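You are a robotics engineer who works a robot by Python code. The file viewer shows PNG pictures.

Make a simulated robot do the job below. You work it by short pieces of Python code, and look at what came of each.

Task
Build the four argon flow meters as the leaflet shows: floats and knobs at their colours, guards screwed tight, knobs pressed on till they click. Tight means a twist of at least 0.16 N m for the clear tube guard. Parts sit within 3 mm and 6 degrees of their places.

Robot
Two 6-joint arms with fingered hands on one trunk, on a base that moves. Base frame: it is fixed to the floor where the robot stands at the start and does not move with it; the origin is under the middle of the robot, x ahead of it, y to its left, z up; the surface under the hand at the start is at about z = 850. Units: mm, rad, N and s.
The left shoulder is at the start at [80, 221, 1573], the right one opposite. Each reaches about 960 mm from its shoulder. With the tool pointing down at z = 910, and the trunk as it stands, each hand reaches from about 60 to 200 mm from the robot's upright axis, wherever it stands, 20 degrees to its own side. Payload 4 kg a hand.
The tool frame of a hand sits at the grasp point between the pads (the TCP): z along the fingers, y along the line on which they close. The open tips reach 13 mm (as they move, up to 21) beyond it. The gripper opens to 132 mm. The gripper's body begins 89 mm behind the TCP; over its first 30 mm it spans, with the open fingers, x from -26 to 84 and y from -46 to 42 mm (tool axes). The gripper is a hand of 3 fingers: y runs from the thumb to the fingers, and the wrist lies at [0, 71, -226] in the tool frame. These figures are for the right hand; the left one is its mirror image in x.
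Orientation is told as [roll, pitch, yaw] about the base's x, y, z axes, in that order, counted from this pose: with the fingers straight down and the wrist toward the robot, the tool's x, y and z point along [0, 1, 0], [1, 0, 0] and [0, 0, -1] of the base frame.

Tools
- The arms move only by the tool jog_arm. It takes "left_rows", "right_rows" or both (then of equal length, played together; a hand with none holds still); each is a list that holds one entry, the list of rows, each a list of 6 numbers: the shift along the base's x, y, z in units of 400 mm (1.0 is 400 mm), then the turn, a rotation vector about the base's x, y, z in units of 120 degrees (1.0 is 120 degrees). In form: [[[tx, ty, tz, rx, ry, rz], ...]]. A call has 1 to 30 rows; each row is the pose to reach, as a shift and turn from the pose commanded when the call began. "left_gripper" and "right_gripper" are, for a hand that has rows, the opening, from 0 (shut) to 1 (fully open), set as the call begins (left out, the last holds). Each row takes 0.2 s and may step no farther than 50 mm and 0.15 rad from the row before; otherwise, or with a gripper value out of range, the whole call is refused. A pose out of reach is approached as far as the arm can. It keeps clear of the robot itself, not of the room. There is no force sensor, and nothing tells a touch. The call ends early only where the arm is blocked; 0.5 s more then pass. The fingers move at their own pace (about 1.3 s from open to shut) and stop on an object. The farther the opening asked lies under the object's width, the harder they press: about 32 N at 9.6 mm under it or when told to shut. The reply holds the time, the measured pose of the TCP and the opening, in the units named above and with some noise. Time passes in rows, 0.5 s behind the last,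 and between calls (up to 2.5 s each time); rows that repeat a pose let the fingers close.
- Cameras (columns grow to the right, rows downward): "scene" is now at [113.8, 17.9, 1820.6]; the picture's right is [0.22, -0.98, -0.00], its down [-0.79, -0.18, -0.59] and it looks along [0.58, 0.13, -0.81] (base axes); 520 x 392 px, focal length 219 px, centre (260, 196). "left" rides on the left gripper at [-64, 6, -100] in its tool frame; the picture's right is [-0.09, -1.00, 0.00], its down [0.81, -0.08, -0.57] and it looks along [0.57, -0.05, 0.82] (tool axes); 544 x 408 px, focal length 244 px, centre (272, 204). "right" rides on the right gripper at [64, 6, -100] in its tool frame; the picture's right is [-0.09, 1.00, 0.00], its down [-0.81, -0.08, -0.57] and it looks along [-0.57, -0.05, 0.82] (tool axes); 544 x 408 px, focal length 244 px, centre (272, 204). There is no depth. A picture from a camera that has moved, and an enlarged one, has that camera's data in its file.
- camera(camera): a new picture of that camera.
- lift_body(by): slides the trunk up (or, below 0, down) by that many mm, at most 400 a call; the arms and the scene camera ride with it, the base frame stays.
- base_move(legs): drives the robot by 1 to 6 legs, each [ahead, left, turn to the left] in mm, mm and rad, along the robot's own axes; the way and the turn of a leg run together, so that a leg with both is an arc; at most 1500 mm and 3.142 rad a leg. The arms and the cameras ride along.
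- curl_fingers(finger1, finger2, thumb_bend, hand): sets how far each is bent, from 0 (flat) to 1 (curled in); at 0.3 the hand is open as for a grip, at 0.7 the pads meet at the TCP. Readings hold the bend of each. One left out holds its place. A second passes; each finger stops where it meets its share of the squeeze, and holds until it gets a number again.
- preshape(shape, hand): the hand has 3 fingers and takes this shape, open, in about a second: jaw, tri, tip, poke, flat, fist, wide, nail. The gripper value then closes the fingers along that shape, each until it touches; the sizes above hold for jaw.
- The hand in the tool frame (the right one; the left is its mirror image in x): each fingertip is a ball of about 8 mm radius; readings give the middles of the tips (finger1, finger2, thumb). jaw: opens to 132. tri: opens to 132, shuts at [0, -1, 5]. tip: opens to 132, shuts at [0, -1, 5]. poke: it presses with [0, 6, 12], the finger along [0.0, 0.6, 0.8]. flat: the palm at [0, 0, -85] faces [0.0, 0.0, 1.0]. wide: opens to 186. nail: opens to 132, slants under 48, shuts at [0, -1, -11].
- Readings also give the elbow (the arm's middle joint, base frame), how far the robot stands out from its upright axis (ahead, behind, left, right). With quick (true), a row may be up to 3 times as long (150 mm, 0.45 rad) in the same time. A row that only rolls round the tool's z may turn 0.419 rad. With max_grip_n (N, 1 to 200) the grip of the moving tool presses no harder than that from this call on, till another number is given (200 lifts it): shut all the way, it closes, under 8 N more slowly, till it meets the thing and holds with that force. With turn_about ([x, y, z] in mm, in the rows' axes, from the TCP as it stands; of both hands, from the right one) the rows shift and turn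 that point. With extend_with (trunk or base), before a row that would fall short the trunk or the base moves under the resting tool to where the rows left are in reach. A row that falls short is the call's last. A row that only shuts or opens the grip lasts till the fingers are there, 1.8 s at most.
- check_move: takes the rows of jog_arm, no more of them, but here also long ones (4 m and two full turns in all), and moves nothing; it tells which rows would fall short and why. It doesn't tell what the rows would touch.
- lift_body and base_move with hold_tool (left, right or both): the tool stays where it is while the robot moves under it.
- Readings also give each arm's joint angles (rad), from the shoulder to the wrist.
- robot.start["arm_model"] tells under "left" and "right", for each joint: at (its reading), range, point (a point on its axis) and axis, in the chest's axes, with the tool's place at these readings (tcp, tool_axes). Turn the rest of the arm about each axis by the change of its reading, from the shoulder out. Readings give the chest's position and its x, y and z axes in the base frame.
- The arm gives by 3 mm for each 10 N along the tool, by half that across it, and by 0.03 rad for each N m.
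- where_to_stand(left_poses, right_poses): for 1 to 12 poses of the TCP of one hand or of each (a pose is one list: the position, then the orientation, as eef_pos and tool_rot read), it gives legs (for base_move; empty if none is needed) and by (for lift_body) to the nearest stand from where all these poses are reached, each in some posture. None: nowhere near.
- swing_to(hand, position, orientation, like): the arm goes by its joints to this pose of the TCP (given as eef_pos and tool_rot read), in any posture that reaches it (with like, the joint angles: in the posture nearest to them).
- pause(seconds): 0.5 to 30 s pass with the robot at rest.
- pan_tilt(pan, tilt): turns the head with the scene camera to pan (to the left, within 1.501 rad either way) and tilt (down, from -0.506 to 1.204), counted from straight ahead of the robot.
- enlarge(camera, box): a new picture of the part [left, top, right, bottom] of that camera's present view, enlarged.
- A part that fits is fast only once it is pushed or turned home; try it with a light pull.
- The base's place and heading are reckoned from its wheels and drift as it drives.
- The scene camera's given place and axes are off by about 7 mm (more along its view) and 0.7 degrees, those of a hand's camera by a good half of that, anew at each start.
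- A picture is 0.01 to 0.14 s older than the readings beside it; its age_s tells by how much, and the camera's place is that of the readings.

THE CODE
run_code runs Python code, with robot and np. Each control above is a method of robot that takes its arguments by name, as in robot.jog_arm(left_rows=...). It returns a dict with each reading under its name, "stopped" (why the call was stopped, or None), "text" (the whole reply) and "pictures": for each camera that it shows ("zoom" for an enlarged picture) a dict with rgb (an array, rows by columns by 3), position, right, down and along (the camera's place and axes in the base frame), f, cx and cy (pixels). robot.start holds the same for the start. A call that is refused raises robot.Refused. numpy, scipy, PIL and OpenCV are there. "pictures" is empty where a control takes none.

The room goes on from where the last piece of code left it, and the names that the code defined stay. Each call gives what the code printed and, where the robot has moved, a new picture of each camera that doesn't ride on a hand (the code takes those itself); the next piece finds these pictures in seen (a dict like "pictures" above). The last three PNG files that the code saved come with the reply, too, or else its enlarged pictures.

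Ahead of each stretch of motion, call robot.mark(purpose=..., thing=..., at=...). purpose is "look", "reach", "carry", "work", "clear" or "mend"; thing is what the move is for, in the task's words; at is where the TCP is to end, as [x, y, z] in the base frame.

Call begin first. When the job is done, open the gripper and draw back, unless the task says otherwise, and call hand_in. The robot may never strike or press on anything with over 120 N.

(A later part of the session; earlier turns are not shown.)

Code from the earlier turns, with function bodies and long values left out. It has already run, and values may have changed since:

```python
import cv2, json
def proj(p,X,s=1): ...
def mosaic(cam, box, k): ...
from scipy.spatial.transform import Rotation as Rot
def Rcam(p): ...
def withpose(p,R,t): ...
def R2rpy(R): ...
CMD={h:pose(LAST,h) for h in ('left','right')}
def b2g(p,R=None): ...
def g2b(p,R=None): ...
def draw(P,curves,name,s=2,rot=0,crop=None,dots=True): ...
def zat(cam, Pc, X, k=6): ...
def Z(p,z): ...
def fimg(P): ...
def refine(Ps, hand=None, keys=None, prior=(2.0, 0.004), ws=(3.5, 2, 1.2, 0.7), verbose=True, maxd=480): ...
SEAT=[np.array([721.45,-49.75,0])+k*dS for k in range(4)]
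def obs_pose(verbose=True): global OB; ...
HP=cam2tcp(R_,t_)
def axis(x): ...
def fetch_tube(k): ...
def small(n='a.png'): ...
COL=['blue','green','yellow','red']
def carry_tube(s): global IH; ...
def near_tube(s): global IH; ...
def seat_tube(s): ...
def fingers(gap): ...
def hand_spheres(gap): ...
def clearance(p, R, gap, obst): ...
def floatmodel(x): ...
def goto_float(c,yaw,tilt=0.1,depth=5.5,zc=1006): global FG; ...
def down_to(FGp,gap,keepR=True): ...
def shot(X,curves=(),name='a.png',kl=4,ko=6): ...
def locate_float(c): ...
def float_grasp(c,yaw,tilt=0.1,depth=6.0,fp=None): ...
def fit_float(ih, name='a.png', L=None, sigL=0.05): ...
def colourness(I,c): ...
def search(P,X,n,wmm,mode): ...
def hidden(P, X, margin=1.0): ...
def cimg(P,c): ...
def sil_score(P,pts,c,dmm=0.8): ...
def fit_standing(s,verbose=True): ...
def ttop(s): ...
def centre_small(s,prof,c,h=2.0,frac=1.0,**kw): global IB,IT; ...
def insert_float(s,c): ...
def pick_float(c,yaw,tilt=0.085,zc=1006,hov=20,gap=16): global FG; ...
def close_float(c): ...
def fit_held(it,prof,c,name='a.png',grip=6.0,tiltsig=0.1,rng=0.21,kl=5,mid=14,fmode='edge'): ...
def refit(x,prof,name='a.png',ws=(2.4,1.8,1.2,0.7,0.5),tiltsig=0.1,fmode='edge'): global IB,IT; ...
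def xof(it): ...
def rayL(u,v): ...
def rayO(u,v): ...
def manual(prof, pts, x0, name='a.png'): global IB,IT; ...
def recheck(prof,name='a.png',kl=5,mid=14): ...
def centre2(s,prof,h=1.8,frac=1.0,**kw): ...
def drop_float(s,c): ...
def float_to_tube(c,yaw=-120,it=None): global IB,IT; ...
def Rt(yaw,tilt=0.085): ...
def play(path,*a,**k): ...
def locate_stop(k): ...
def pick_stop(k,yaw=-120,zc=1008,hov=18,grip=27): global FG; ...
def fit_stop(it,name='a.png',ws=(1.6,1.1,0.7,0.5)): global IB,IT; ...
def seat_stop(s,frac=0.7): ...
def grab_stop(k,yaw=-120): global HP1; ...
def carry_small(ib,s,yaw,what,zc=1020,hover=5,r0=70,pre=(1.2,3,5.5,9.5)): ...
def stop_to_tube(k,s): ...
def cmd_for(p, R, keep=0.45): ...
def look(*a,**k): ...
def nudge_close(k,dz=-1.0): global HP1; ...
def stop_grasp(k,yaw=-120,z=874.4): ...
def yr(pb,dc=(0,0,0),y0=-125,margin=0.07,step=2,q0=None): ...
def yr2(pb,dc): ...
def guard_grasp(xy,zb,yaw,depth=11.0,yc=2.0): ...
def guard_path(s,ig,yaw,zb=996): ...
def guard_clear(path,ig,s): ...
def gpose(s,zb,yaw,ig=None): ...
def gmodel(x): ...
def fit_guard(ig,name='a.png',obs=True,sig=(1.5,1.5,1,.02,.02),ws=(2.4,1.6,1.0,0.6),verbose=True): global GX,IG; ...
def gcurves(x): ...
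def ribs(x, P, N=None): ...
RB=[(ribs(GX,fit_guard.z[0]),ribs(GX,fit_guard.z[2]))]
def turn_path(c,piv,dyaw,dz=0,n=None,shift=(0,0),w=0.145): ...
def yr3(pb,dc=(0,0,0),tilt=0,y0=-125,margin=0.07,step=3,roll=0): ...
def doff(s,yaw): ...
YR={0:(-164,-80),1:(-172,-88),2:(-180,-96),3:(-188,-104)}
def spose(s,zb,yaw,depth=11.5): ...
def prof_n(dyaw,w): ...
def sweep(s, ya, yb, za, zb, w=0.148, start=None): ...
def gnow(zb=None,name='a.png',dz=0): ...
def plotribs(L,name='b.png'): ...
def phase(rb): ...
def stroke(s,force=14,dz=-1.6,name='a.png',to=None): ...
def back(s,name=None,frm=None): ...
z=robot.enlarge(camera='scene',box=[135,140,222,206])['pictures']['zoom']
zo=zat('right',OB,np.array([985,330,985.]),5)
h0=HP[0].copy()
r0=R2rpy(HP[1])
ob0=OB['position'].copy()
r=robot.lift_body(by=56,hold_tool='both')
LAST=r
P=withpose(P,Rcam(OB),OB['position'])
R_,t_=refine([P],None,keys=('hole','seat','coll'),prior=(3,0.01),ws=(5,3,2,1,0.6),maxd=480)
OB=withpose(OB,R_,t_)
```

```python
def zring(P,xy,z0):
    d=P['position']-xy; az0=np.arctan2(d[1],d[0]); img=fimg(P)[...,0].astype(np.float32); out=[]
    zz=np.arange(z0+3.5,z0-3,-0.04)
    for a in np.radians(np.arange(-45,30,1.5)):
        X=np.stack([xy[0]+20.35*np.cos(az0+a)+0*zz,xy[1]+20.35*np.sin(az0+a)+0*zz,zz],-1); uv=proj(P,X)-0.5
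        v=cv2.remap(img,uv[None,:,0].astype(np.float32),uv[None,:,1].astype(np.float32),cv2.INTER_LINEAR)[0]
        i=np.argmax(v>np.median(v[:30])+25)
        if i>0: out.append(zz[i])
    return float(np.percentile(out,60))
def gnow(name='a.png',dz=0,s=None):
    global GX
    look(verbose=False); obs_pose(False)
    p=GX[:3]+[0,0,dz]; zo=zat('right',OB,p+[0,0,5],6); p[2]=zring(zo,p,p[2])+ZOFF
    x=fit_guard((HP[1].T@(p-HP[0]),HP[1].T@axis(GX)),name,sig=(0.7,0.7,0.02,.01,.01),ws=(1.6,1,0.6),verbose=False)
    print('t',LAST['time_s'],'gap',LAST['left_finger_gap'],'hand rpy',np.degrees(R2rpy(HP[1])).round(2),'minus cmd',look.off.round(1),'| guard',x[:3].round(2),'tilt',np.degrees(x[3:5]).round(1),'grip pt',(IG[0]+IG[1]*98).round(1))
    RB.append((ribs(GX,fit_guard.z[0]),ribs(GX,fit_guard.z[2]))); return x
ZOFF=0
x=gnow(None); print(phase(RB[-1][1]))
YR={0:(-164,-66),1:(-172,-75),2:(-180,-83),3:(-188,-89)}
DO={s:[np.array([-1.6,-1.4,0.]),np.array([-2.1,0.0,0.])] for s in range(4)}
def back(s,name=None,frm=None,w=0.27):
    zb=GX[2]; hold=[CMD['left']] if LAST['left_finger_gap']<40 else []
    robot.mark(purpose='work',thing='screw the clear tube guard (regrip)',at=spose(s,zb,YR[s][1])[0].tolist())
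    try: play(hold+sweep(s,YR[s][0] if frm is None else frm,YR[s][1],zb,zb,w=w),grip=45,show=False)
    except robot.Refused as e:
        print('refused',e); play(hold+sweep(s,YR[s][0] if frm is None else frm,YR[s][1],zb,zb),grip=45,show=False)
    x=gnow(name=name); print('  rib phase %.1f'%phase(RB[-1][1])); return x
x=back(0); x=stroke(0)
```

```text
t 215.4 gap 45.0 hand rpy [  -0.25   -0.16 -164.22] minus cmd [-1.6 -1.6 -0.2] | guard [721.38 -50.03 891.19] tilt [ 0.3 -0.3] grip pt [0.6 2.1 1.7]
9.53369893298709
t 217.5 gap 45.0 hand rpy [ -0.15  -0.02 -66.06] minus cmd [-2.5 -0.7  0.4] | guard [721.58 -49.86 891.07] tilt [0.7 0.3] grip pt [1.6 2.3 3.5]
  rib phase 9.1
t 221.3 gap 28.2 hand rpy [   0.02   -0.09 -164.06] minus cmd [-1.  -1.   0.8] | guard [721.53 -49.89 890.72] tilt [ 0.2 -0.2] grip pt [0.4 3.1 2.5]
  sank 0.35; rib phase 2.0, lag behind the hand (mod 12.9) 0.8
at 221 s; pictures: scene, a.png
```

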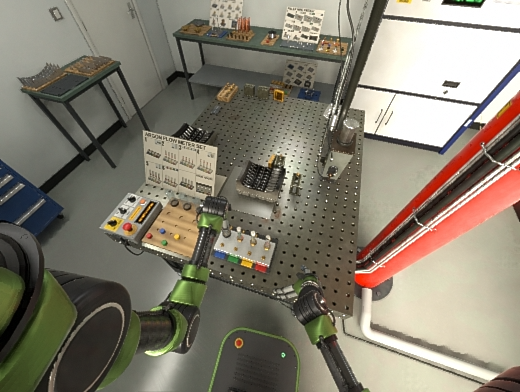

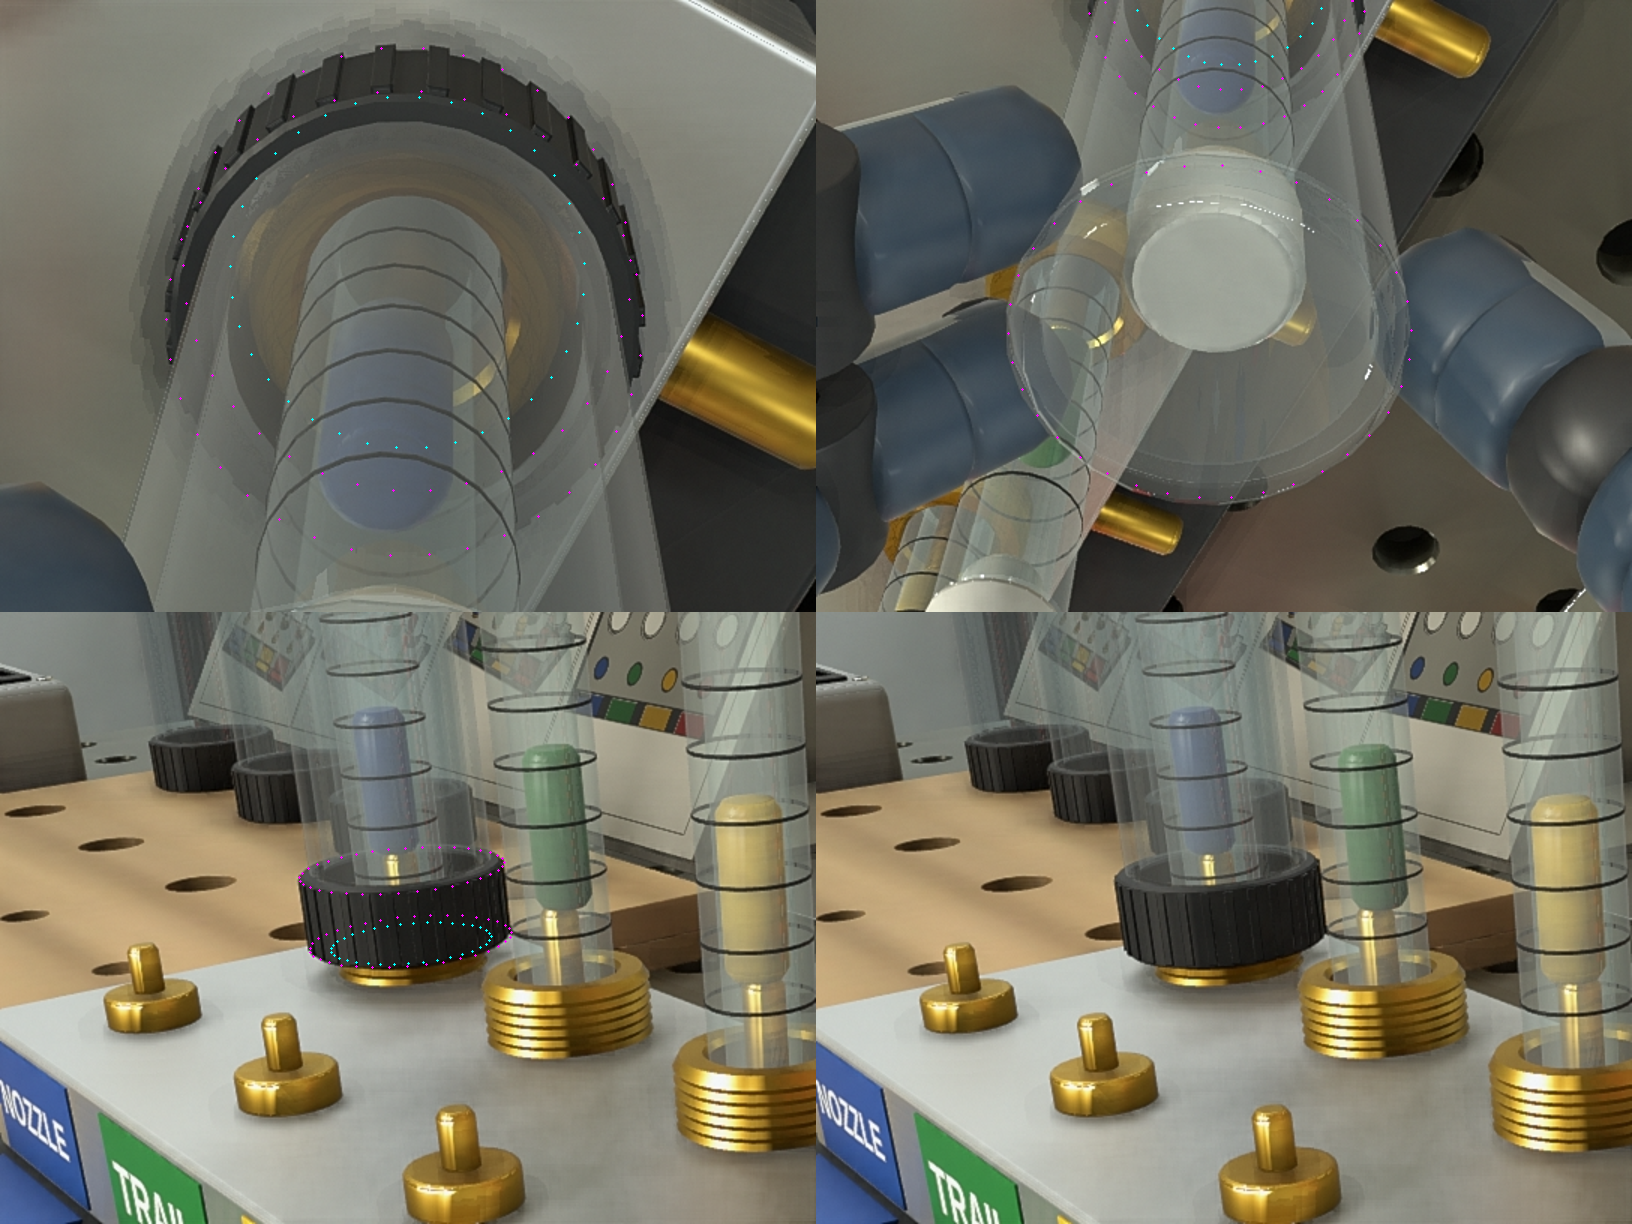

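```python
def hyaw():
    return np.degrees(Rot.from_matrix(HP[1]@b2g(*CMD['left'])[1].T).as_rotvec()[2])
def stroke(s,force=8,dz=-1.3,name='a.png',to=None,w=0.21):
    to=YR[s][0] if to is None else to
    zb=GX[2]; path=[CMD['left']]+sweep(s,YR[s][1],to,zb,zb+dz,w=w)
    robot.mark(purpose='work',thing='screw the clear tube guard on the %s seat'%COL[s],at=path[-1][0].tolist())
    play(path,grip=0,force=force,show=False); ph=phase(RB[-1][1]); x=gnow(name=name,dz=-0.4)
    d=to-YR[s][1]; p=360/28; lag=(phase(RB[-1][1])-ph-d+1.5)%p-1.5
    stroke.last=(zb-x[2],lag,hyaw())
    print('  sank %.2f; rib phase %.1f, lag (mod 12.9) %.1f, wrist %.2f'%(zb-x[2],phase(RB[-1][1]),lag,hyaw()),LAST['left_fingertips']); return x
def run_down(s,n,zstop=886.3):
    for i in range(n):
        back(s,w=0.32); stroke(s); sank,lag,wr=stroke.last
        if sank<0.18 or lag>3.5 or wr>0.12 or GX[2]<zstop: print('halt'); return
run_down(0,4)
```

```text
t 224.4 gap 44.8 hand rpy [ -0.14  -0.04 -66.04] minus cmd [-3.1  0.2 -0.2] | guard [721.36 -49.98 890.66] tilt [0.6 0.4] grip pt [1.6 3.3 2.8]
  rib phase 2.2
t 228.1 gap 29.7 hand rpy [  -0.      0.12 -164.25] minus cmd [-1.1 -0.8  0.2] | guard [721.34 -50.02 890.28] tilt [ 0.3 -0.1] grip pt [0.6 3.  2.3]
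  sank 0.38; rib phase 7.5, lag (mod 12.9) 0.4, wrist -0.25 [[-12.0, 23.6, 5.4], [11.8, 23.4, 5.8], [-0.2, -21.1, 4.1]]
t 231.1 gap 45.1 hand rpy [  0.13  -0.02 -66.28] minus cmd [-1.6  0.3  0.2] | guard [721.41 -50.   890.25] tilt [0.5 0.3] grip pt [-0.1  2.8  3.2]
  rib phase 7.3
t 234.7 gap 30.2 hand rpy [  -0.29   -0.2  -163.82] minus cmd [-1.7 -1.8  0.4] | guard [721.56 -49.95 889.67] tilt [ 0.2 -0.1] grip pt [-0.2  2.2  2.6]
  sank 0.58; rib phase 2.9, lag (mod 12.9) 3.7, wrist 0.18 [[-12.2, 23.4, 5.4], [11.7, 21.9, 6.7], [0.5, -22.7, 3.1]]
halt
at 235 s; pictures: scene, a.png
```

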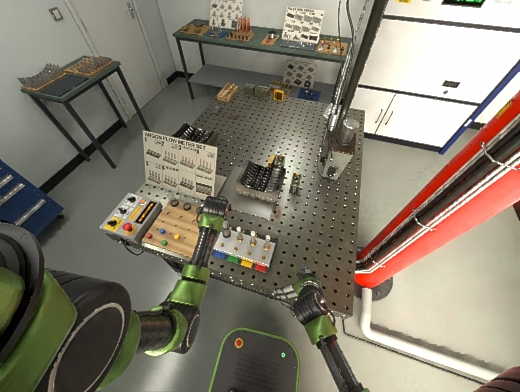

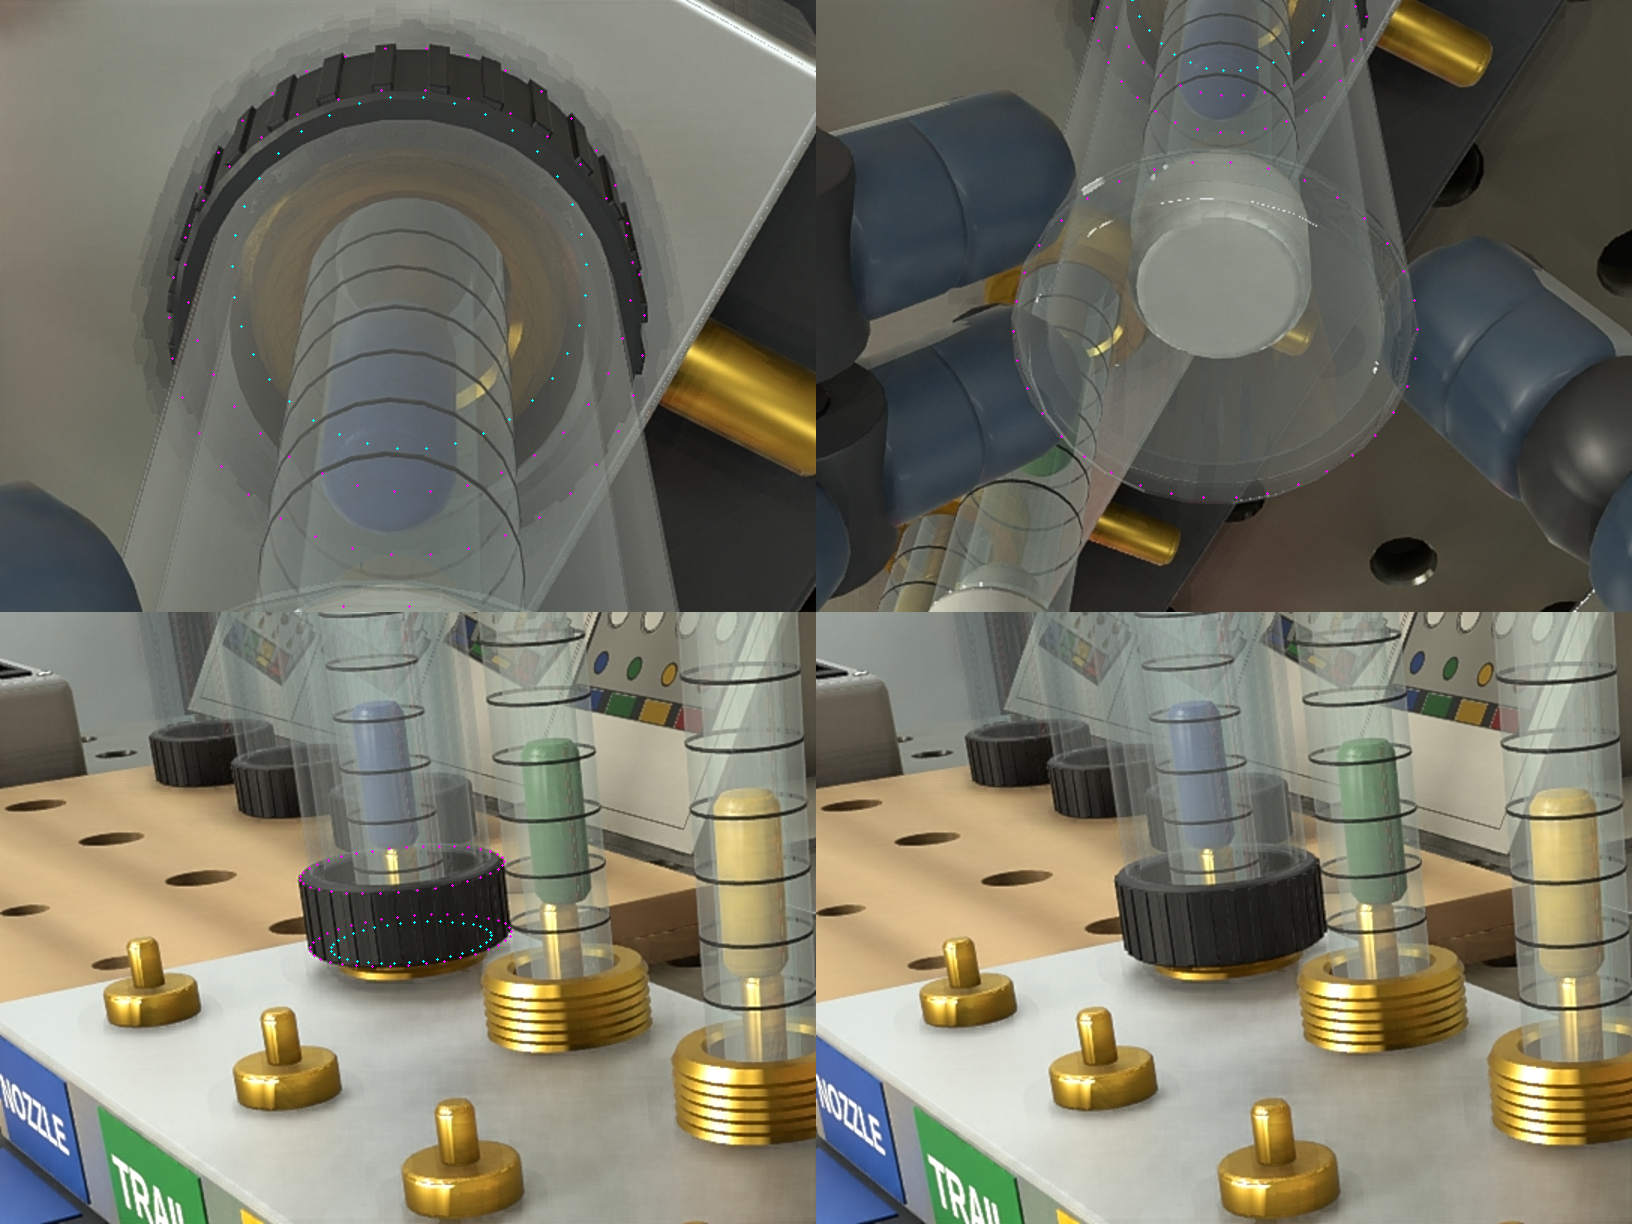

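```python
def wrist_yaw(n=2):
    v=[]
    for i in range(n): look(verbose=False); v.append(hyaw())
    return np.array(v)
def let_go(s,gap=45):
    a=wrist_yaw(); ph=phase(RB[-1][1])
    robot.mark(purpose='work',thing='screw the clear tube guard (regrip)',at=CMD['left'][0].tolist())
    play([CMD['left']],grip=gap,show=False); b=wrist_yaw(); gnow(None)
    print('wrist',a,b,'-> twist %.2f N m'%(np.radians(a.mean()-b.mean())/0.03),'rib phase %.1f -> %.1f'%(ph,phase(RB[-1][1])))
let_go(0)
```

```text
t 235.9 gap 45.0 hand rpy [  -0.24   -0.2  -163.86] minus cmd [-1.6 -1.7 -0. ] | guard [721.58 -49.88 889.69] tilt [ 0.2 -0.3] grip pt [0.1 2.3 2.2]
wrist [0.18  0.184] [0.137 0.139] -> twist 0.03 N m rib phase 2.9 -> 2.9
at 236 s; pictures: scene, 1880_zoom.png, 1881_zoom.png, 1882_zoom.png
```

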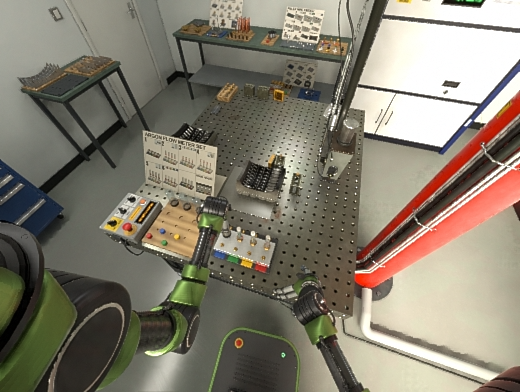

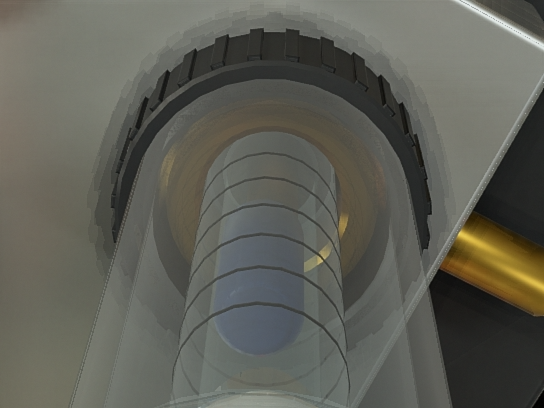

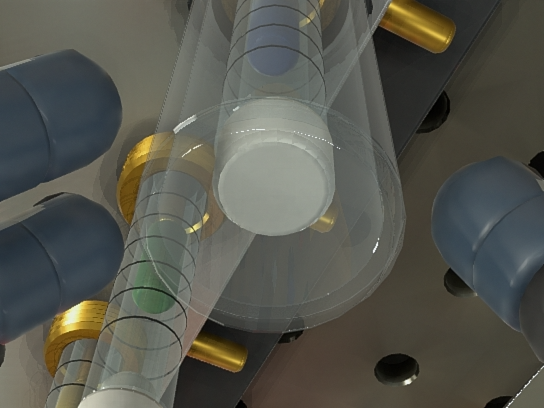

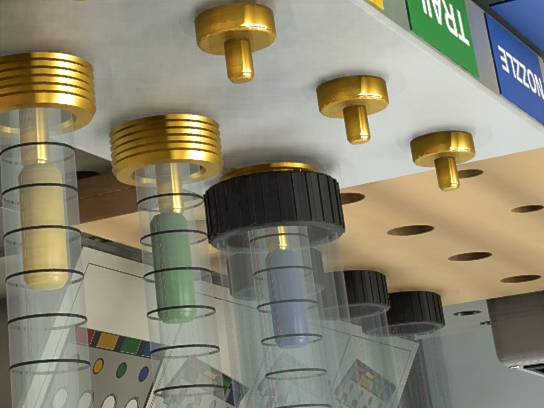

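```python
def run_down(s,n,zstop=886.4):
    for i in range(n):
        back(s,w=0.32); stroke(s); sank,lag,wr=stroke.last
        if sank<0.2 or lag>5 or wr>0.3 or GX[2]<zstop: print('halt'); return
run_down(0,5)
```

```text
t 237.9 gap 45.1 hand rpy [ -0.21   0.11 -66.04] minus cmd [-2.4  0.1  0.2] | guard [721.46 -49.81 889.63] tilt [0.6 0.3] grip pt [0.9 3.  3.3]
  rib phase 3.3
t 241.1 gap 31.1 hand rpy [  -0.32   -0.09 -163.99] minus cmd [-1.4 -1.2  0.2] | guard [721.48 -50.01 889.01] tilt [ 0.2 -0.1] grip pt [0.3 2.6 2.5]
  sank 0.62; rib phase 11.5, lag (mod 12.9) 3.4, wrist 0.01 [[-12.0, 22.9, 5.0], [11.7, 22.5, 5.7], [-0.3, -23.3, 2.8]]
t 244.3 gap 45.7 hand rpy [ -0.16   0.07 -65.9 ] minus cmd [-3.   0.2  0.3] | guard [721.45 -50.04 889.03] tilt [0.6 0.4] grip pt [1.5 3.3 3.3]
  rib phase 11.5
t 247.9 gap 30.1 hand rpy [  -0.09    0.11 -163.91] minus cmd [-1.7 -1.3  0.6] | guard [721.45 -50.03 888.73] tilt [ 0.3 -0.1] grip pt [0.4 2.3 2.6]
  sank 0.30; rib phase 6.8, lag (mod 12.9) 3.3, wrist 0.09 [[-11.6, 23.0, 5.6], [11.9, 23.2, 6.5], [-0.8, -24.1, 4.5]]
t 250.9 gap 44.5 hand rpy [  0.11   0.07 -66.08] minus cmd [-2.7  0.   0. ] | guard [721.38 -50.01 888.67] tilt [0.5 0.3] grip pt [1.  3.  3.1]
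  rib phase 7.0
t 254.6 gap 29.7 hand rpy [  -0.05   -0.02 -164.03] minus cmd [-1.  -1.4  0.3] | guard [721.4  -50.02 888.14] tilt [ 0.3 -0.1] grip pt [-0.   3.   2.6]
  sank 0.53; rib phase 11.1, lag (mod 12.9) -0.7, wrist -0.03 [[-12.2, 23.3, 5.3], [12.0, 24.1, 4.9], [-0.9, -22.5, 3.5]]
t 257.6 gap 45.4 hand rpy [ -0.1   -0.05 -66.04] minus cmd [-1.8 -0.6  0.7] | guard [721.37 -50.05 888.12] tilt [0.5 0.3] grip pt [0.5 2.1 3.7]
  rib phase 11.1
t 261.2 gap 29.5 hand rpy [  -0.15   -0.09 -163.94] minus cmd [-1.4 -1.6  0.7] | guard [721.42 -50.07 887.61] tilt [ 0.3 -0.1] grip pt [0.  2.5 2.9]
  sank 0.50; rib phase 5.3, lag (mod 12.9) 2.2, wrist 0.06 [[-12.1, 23.0, 5.1], [12.4, 23.0, 4.9], [0.3, -22.8, 4.1]]
t 264.2 gap 43.6 hand rpy [ -0.29   0.06 -66.05] minus cmd [-2.5 -0.3  0.1] | guard [721.35 -50.04 887.57] tilt [0.5 0.3] grip pt [0.9 2.8 3.1]
  rib phase 5.5
t 267.4 gap 28.7 hand rpy [  -0.28    0.12 -164.01] minus cmd [-1.3 -1.1  0.5] | guard [721.45 -50.05 887.03] tilt [ 0.2 -0. ] grip pt [0.2 2.8 2.7]
  sank 0.54; rib phase 0.4, lag (mod 12.9) 2.8, wrist -0.01 [[-12.1, 23.8, 5.1], [12.0, 23.3, 6.6], [-0.7, -23.4, 3.8]]
at 267 s; pictures: scene, a.png
```

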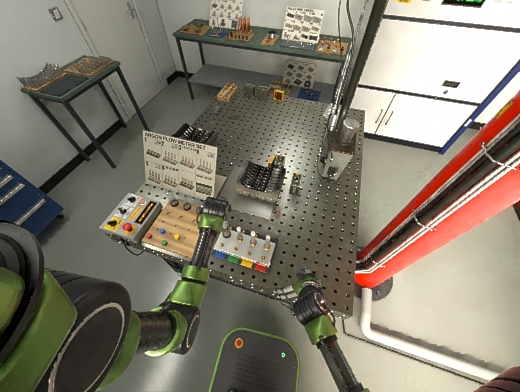

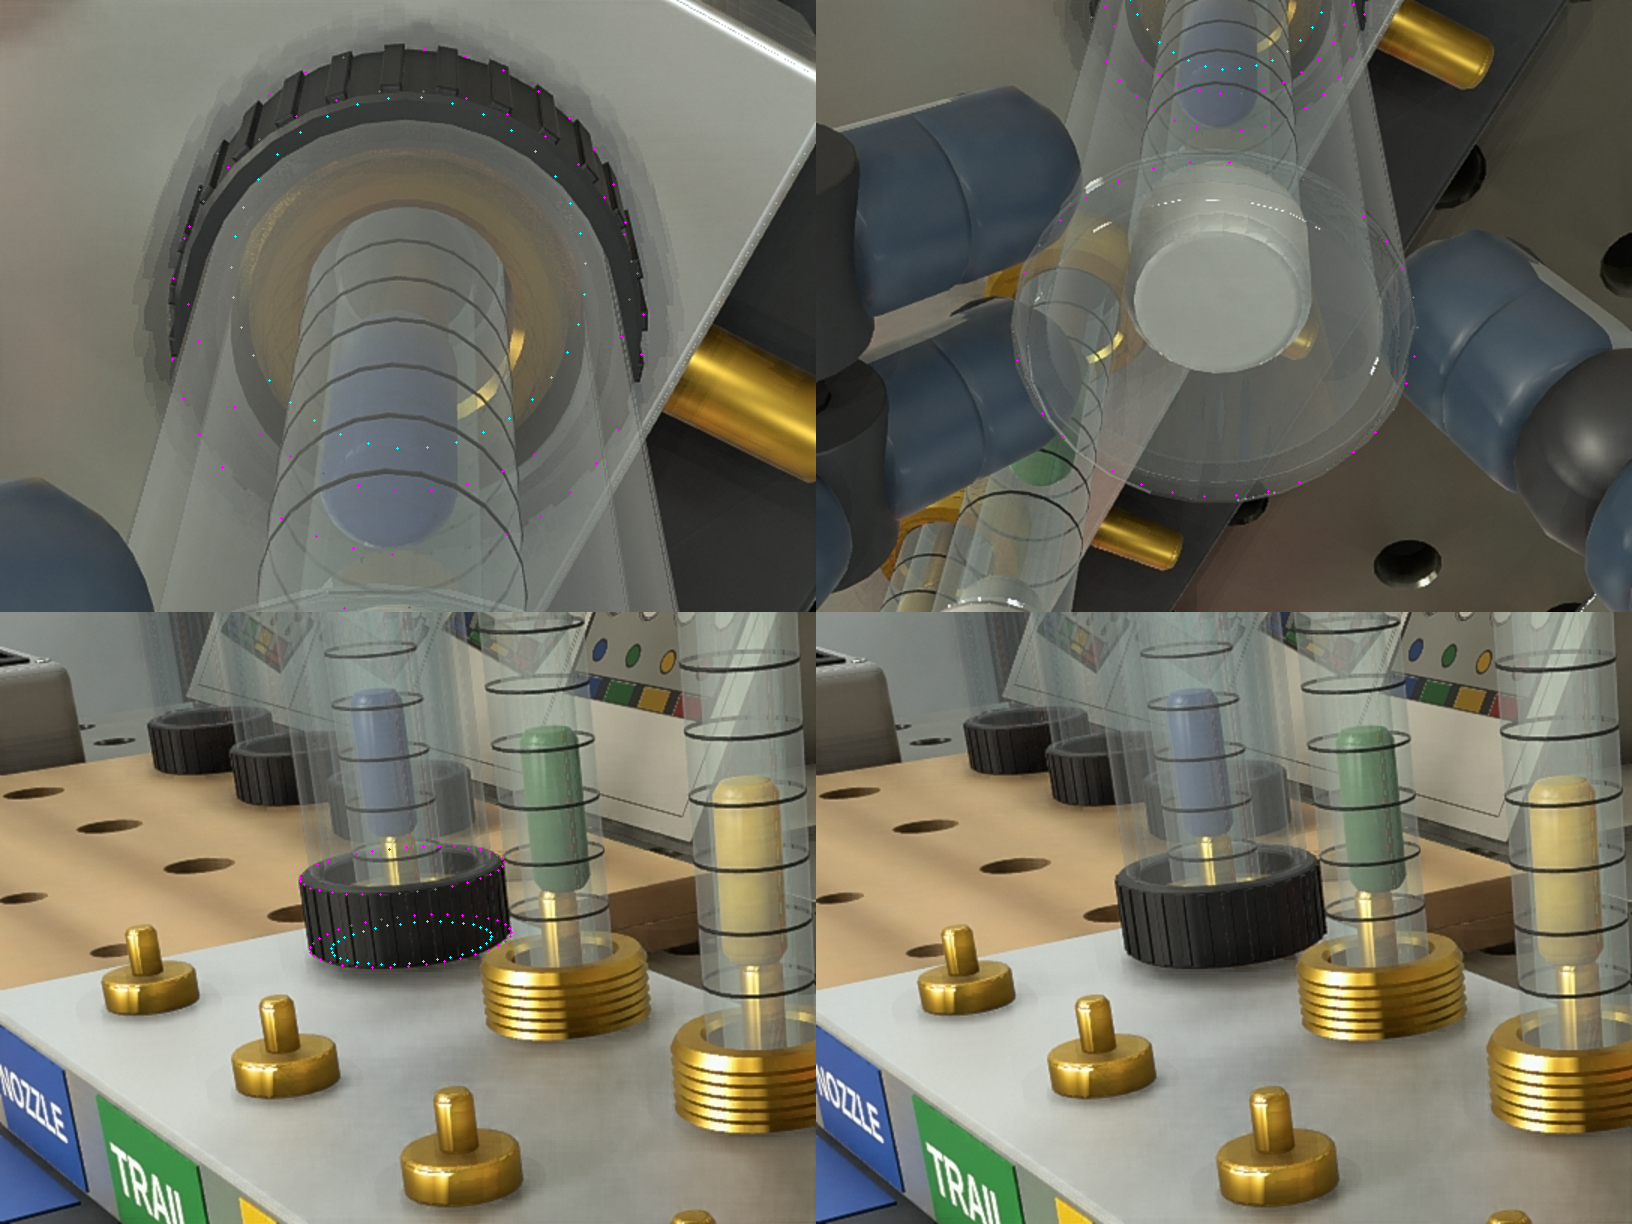

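```python
back(0,w=0.32); x=stroke(0)
```

```text
t 270.5 gap 45.4 hand rpy [ -0.21   0.09 -65.95] minus cmd [-2.5  0.8  0.3] | guard [721.44 -49.95 886.97] tilt [0.5 0.3] grip pt [0.5 3.7 3.4]
  rib phase 0.5
t 274.1 gap 30.4 hand rpy [   0.02   -0.06 -163.95] minus cmd [-1.1 -1.3  0.5] | guard [721.47 -50.   886.51] tilt [ 0.3 -0.2] grip pt [0.2 2.9 2.7]
  sank 0.46; rib phase 7.9, lag (mod 12.9) 2.5, wrist 0.05 [[-12.3, 22.0, 4.8], [12.4, 24.0, 5.3], [0.1, -23.3, 3.6]]
at 274 s; pictures: scene, a.png
```

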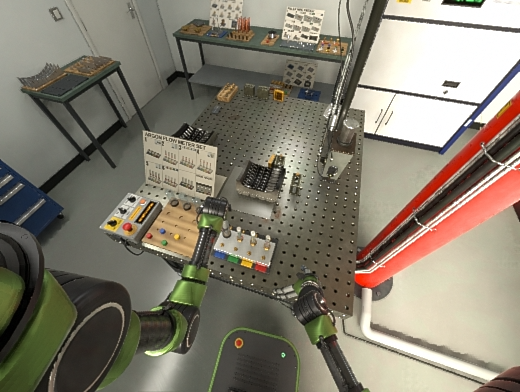

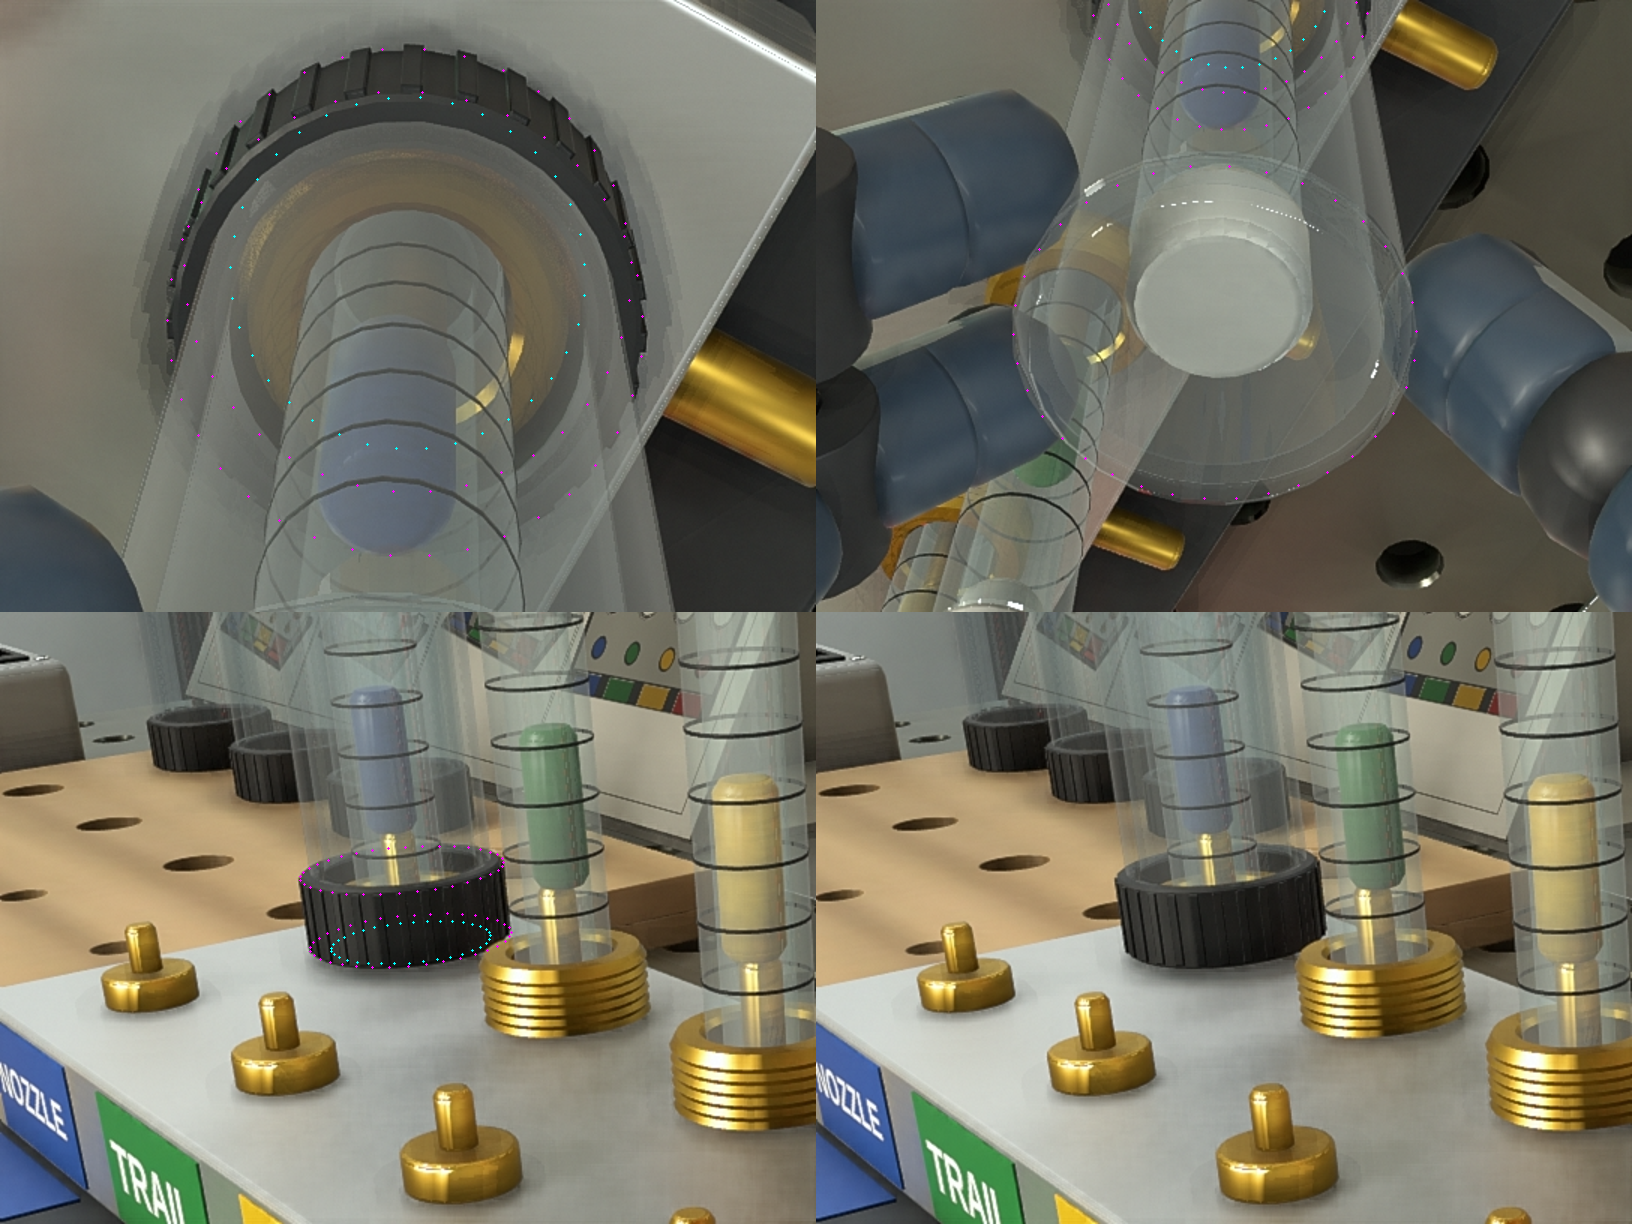

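```python
back(0,w=0.32); x=stroke(0,force=10,to=-126,dz=-0.9,w=0.16)
```

```text
t 277.1 gap 45.4 hand rpy [ -0.25   0.08 -66.21] minus cmd [-2.7 -0.1  0.1] | guard [721.35 -50.05 886.52] tilt [0.5 0.3] grip pt [1.  2.9 3.1]
  rib phase 8.3
t 280.4 gap 30.4 hand rpy [  -0.07   -0.1  -125.51] minus cmd [-1.6 -1.   0.2] | guard [721.46 -49.97 886.34] tilt [ 0.5 -0.2] grip pt [0.4 2.6 2.5]
  sank 0.18; rib phase 5.1, lag (mod 12.9) 5.4, wrist 0.49 [[-11.9, 23.7, 4.4], [11.1, 21.4, 4.5], [0.3, -21.9, 3.3]]
at 280 s; pictures: scene, a.png
```

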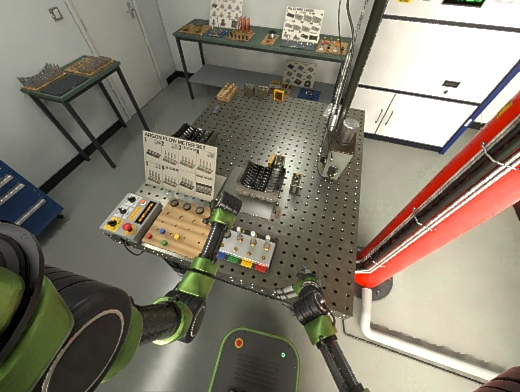

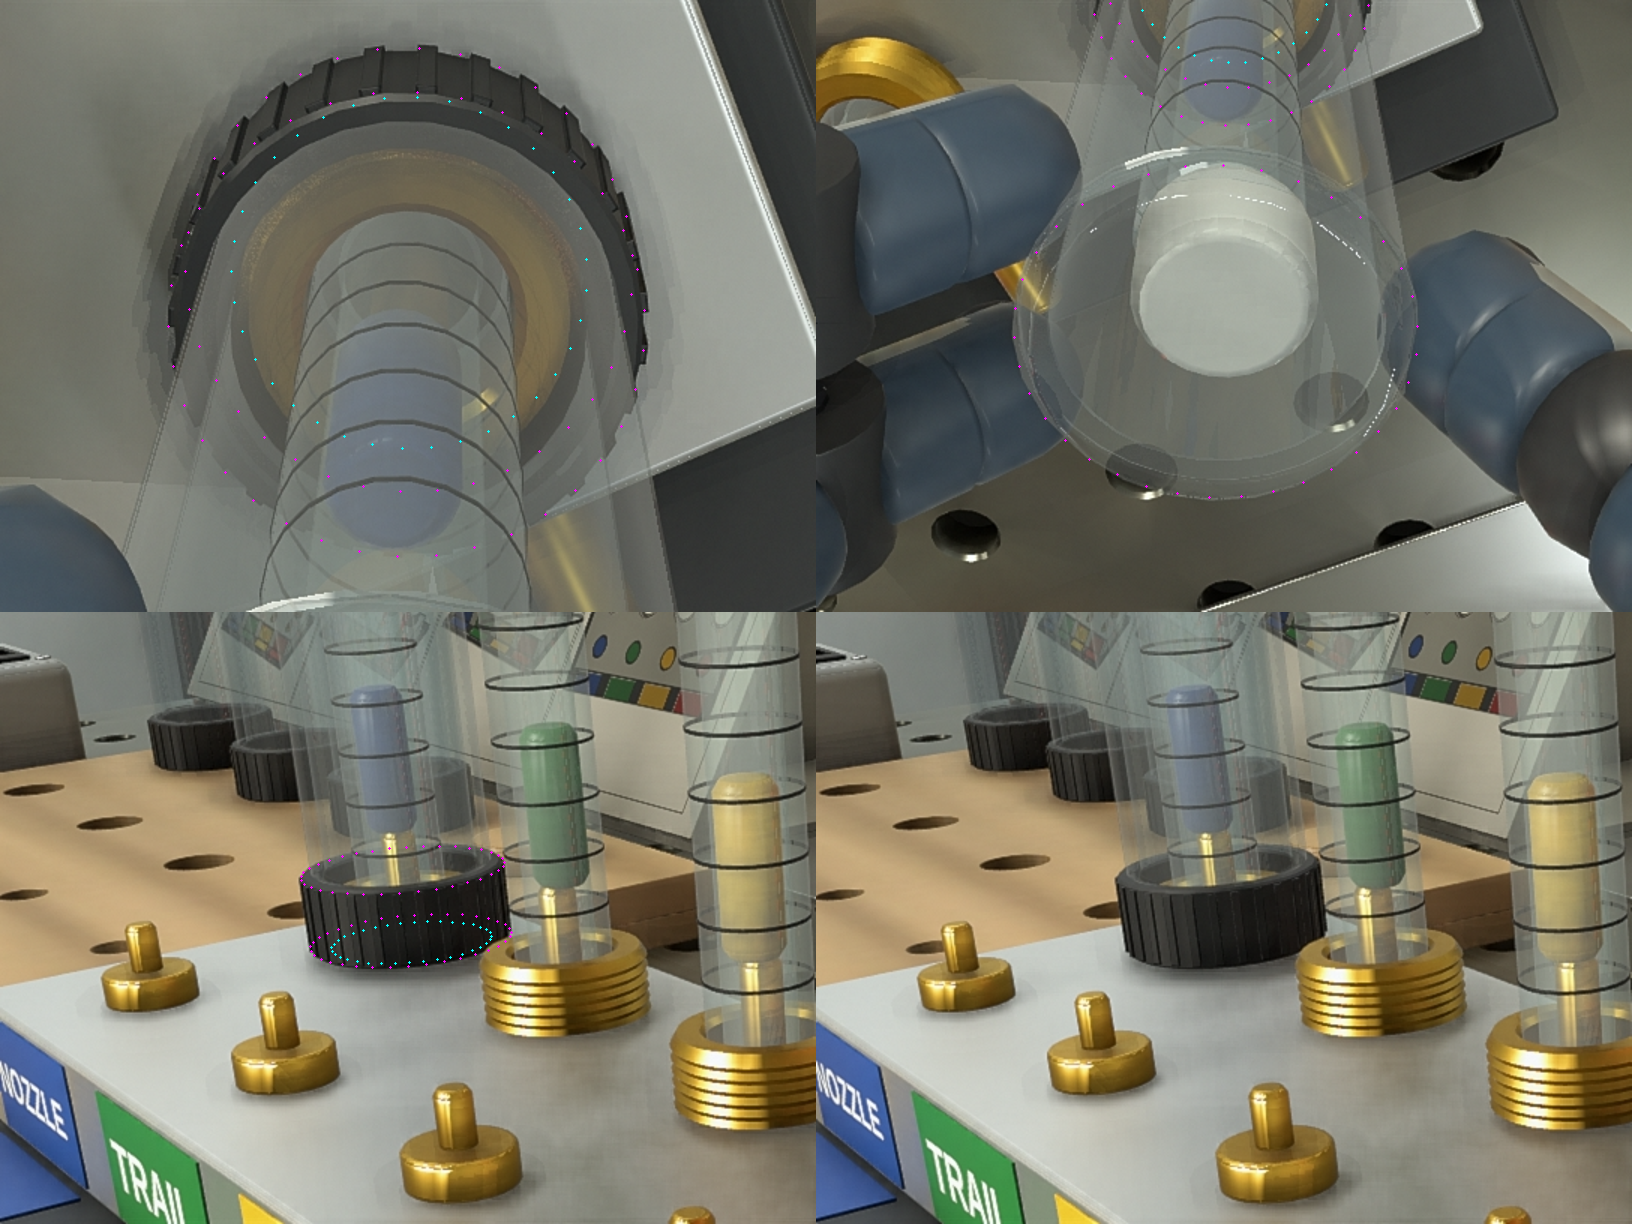

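```python
def let_go(s,gap=45,purpose='work'):
    a=wrist_yaw(); ph=phase(RB[-1][1]); ya=LAST['left_tool_rot'][2]
    robot.mark(purpose=purpose,thing='clear tube guard',at=CMD['left'][0].tolist())
    play([CMD['left']],grip=gap,show=False); b=wrist_yaw(); gnow('a.png')
    T=np.radians(a.mean()-b.mean())/0.03
    print('wrist',a,b,'-> twist %.2f N m'%T,'(readings %.2f)'%((ya-LAST['left_tool_rot'][2])/0.03),'rib phase %.1f -> %.1f'%(ph,phase(RB[-1][1]))); return T
T0=let_go(0,purpose='clear')
```

```text
t 281.5 gap 44.8 hand rpy [  -0.11   -0.12 -126.05] minus cmd [-2.5 -1.5 -0.2] | guard [721.47 -49.95 886.33] tilt [ 0.5 -0.3] grip pt [1.  1.8 2.1]
wrist [0.489 0.491] [-0.055 -0.054] -> twist 0.32 N m (readings 0.37) rib phase 5.1 -> 5.1
at 282 s; pictures: scene, a.png
```

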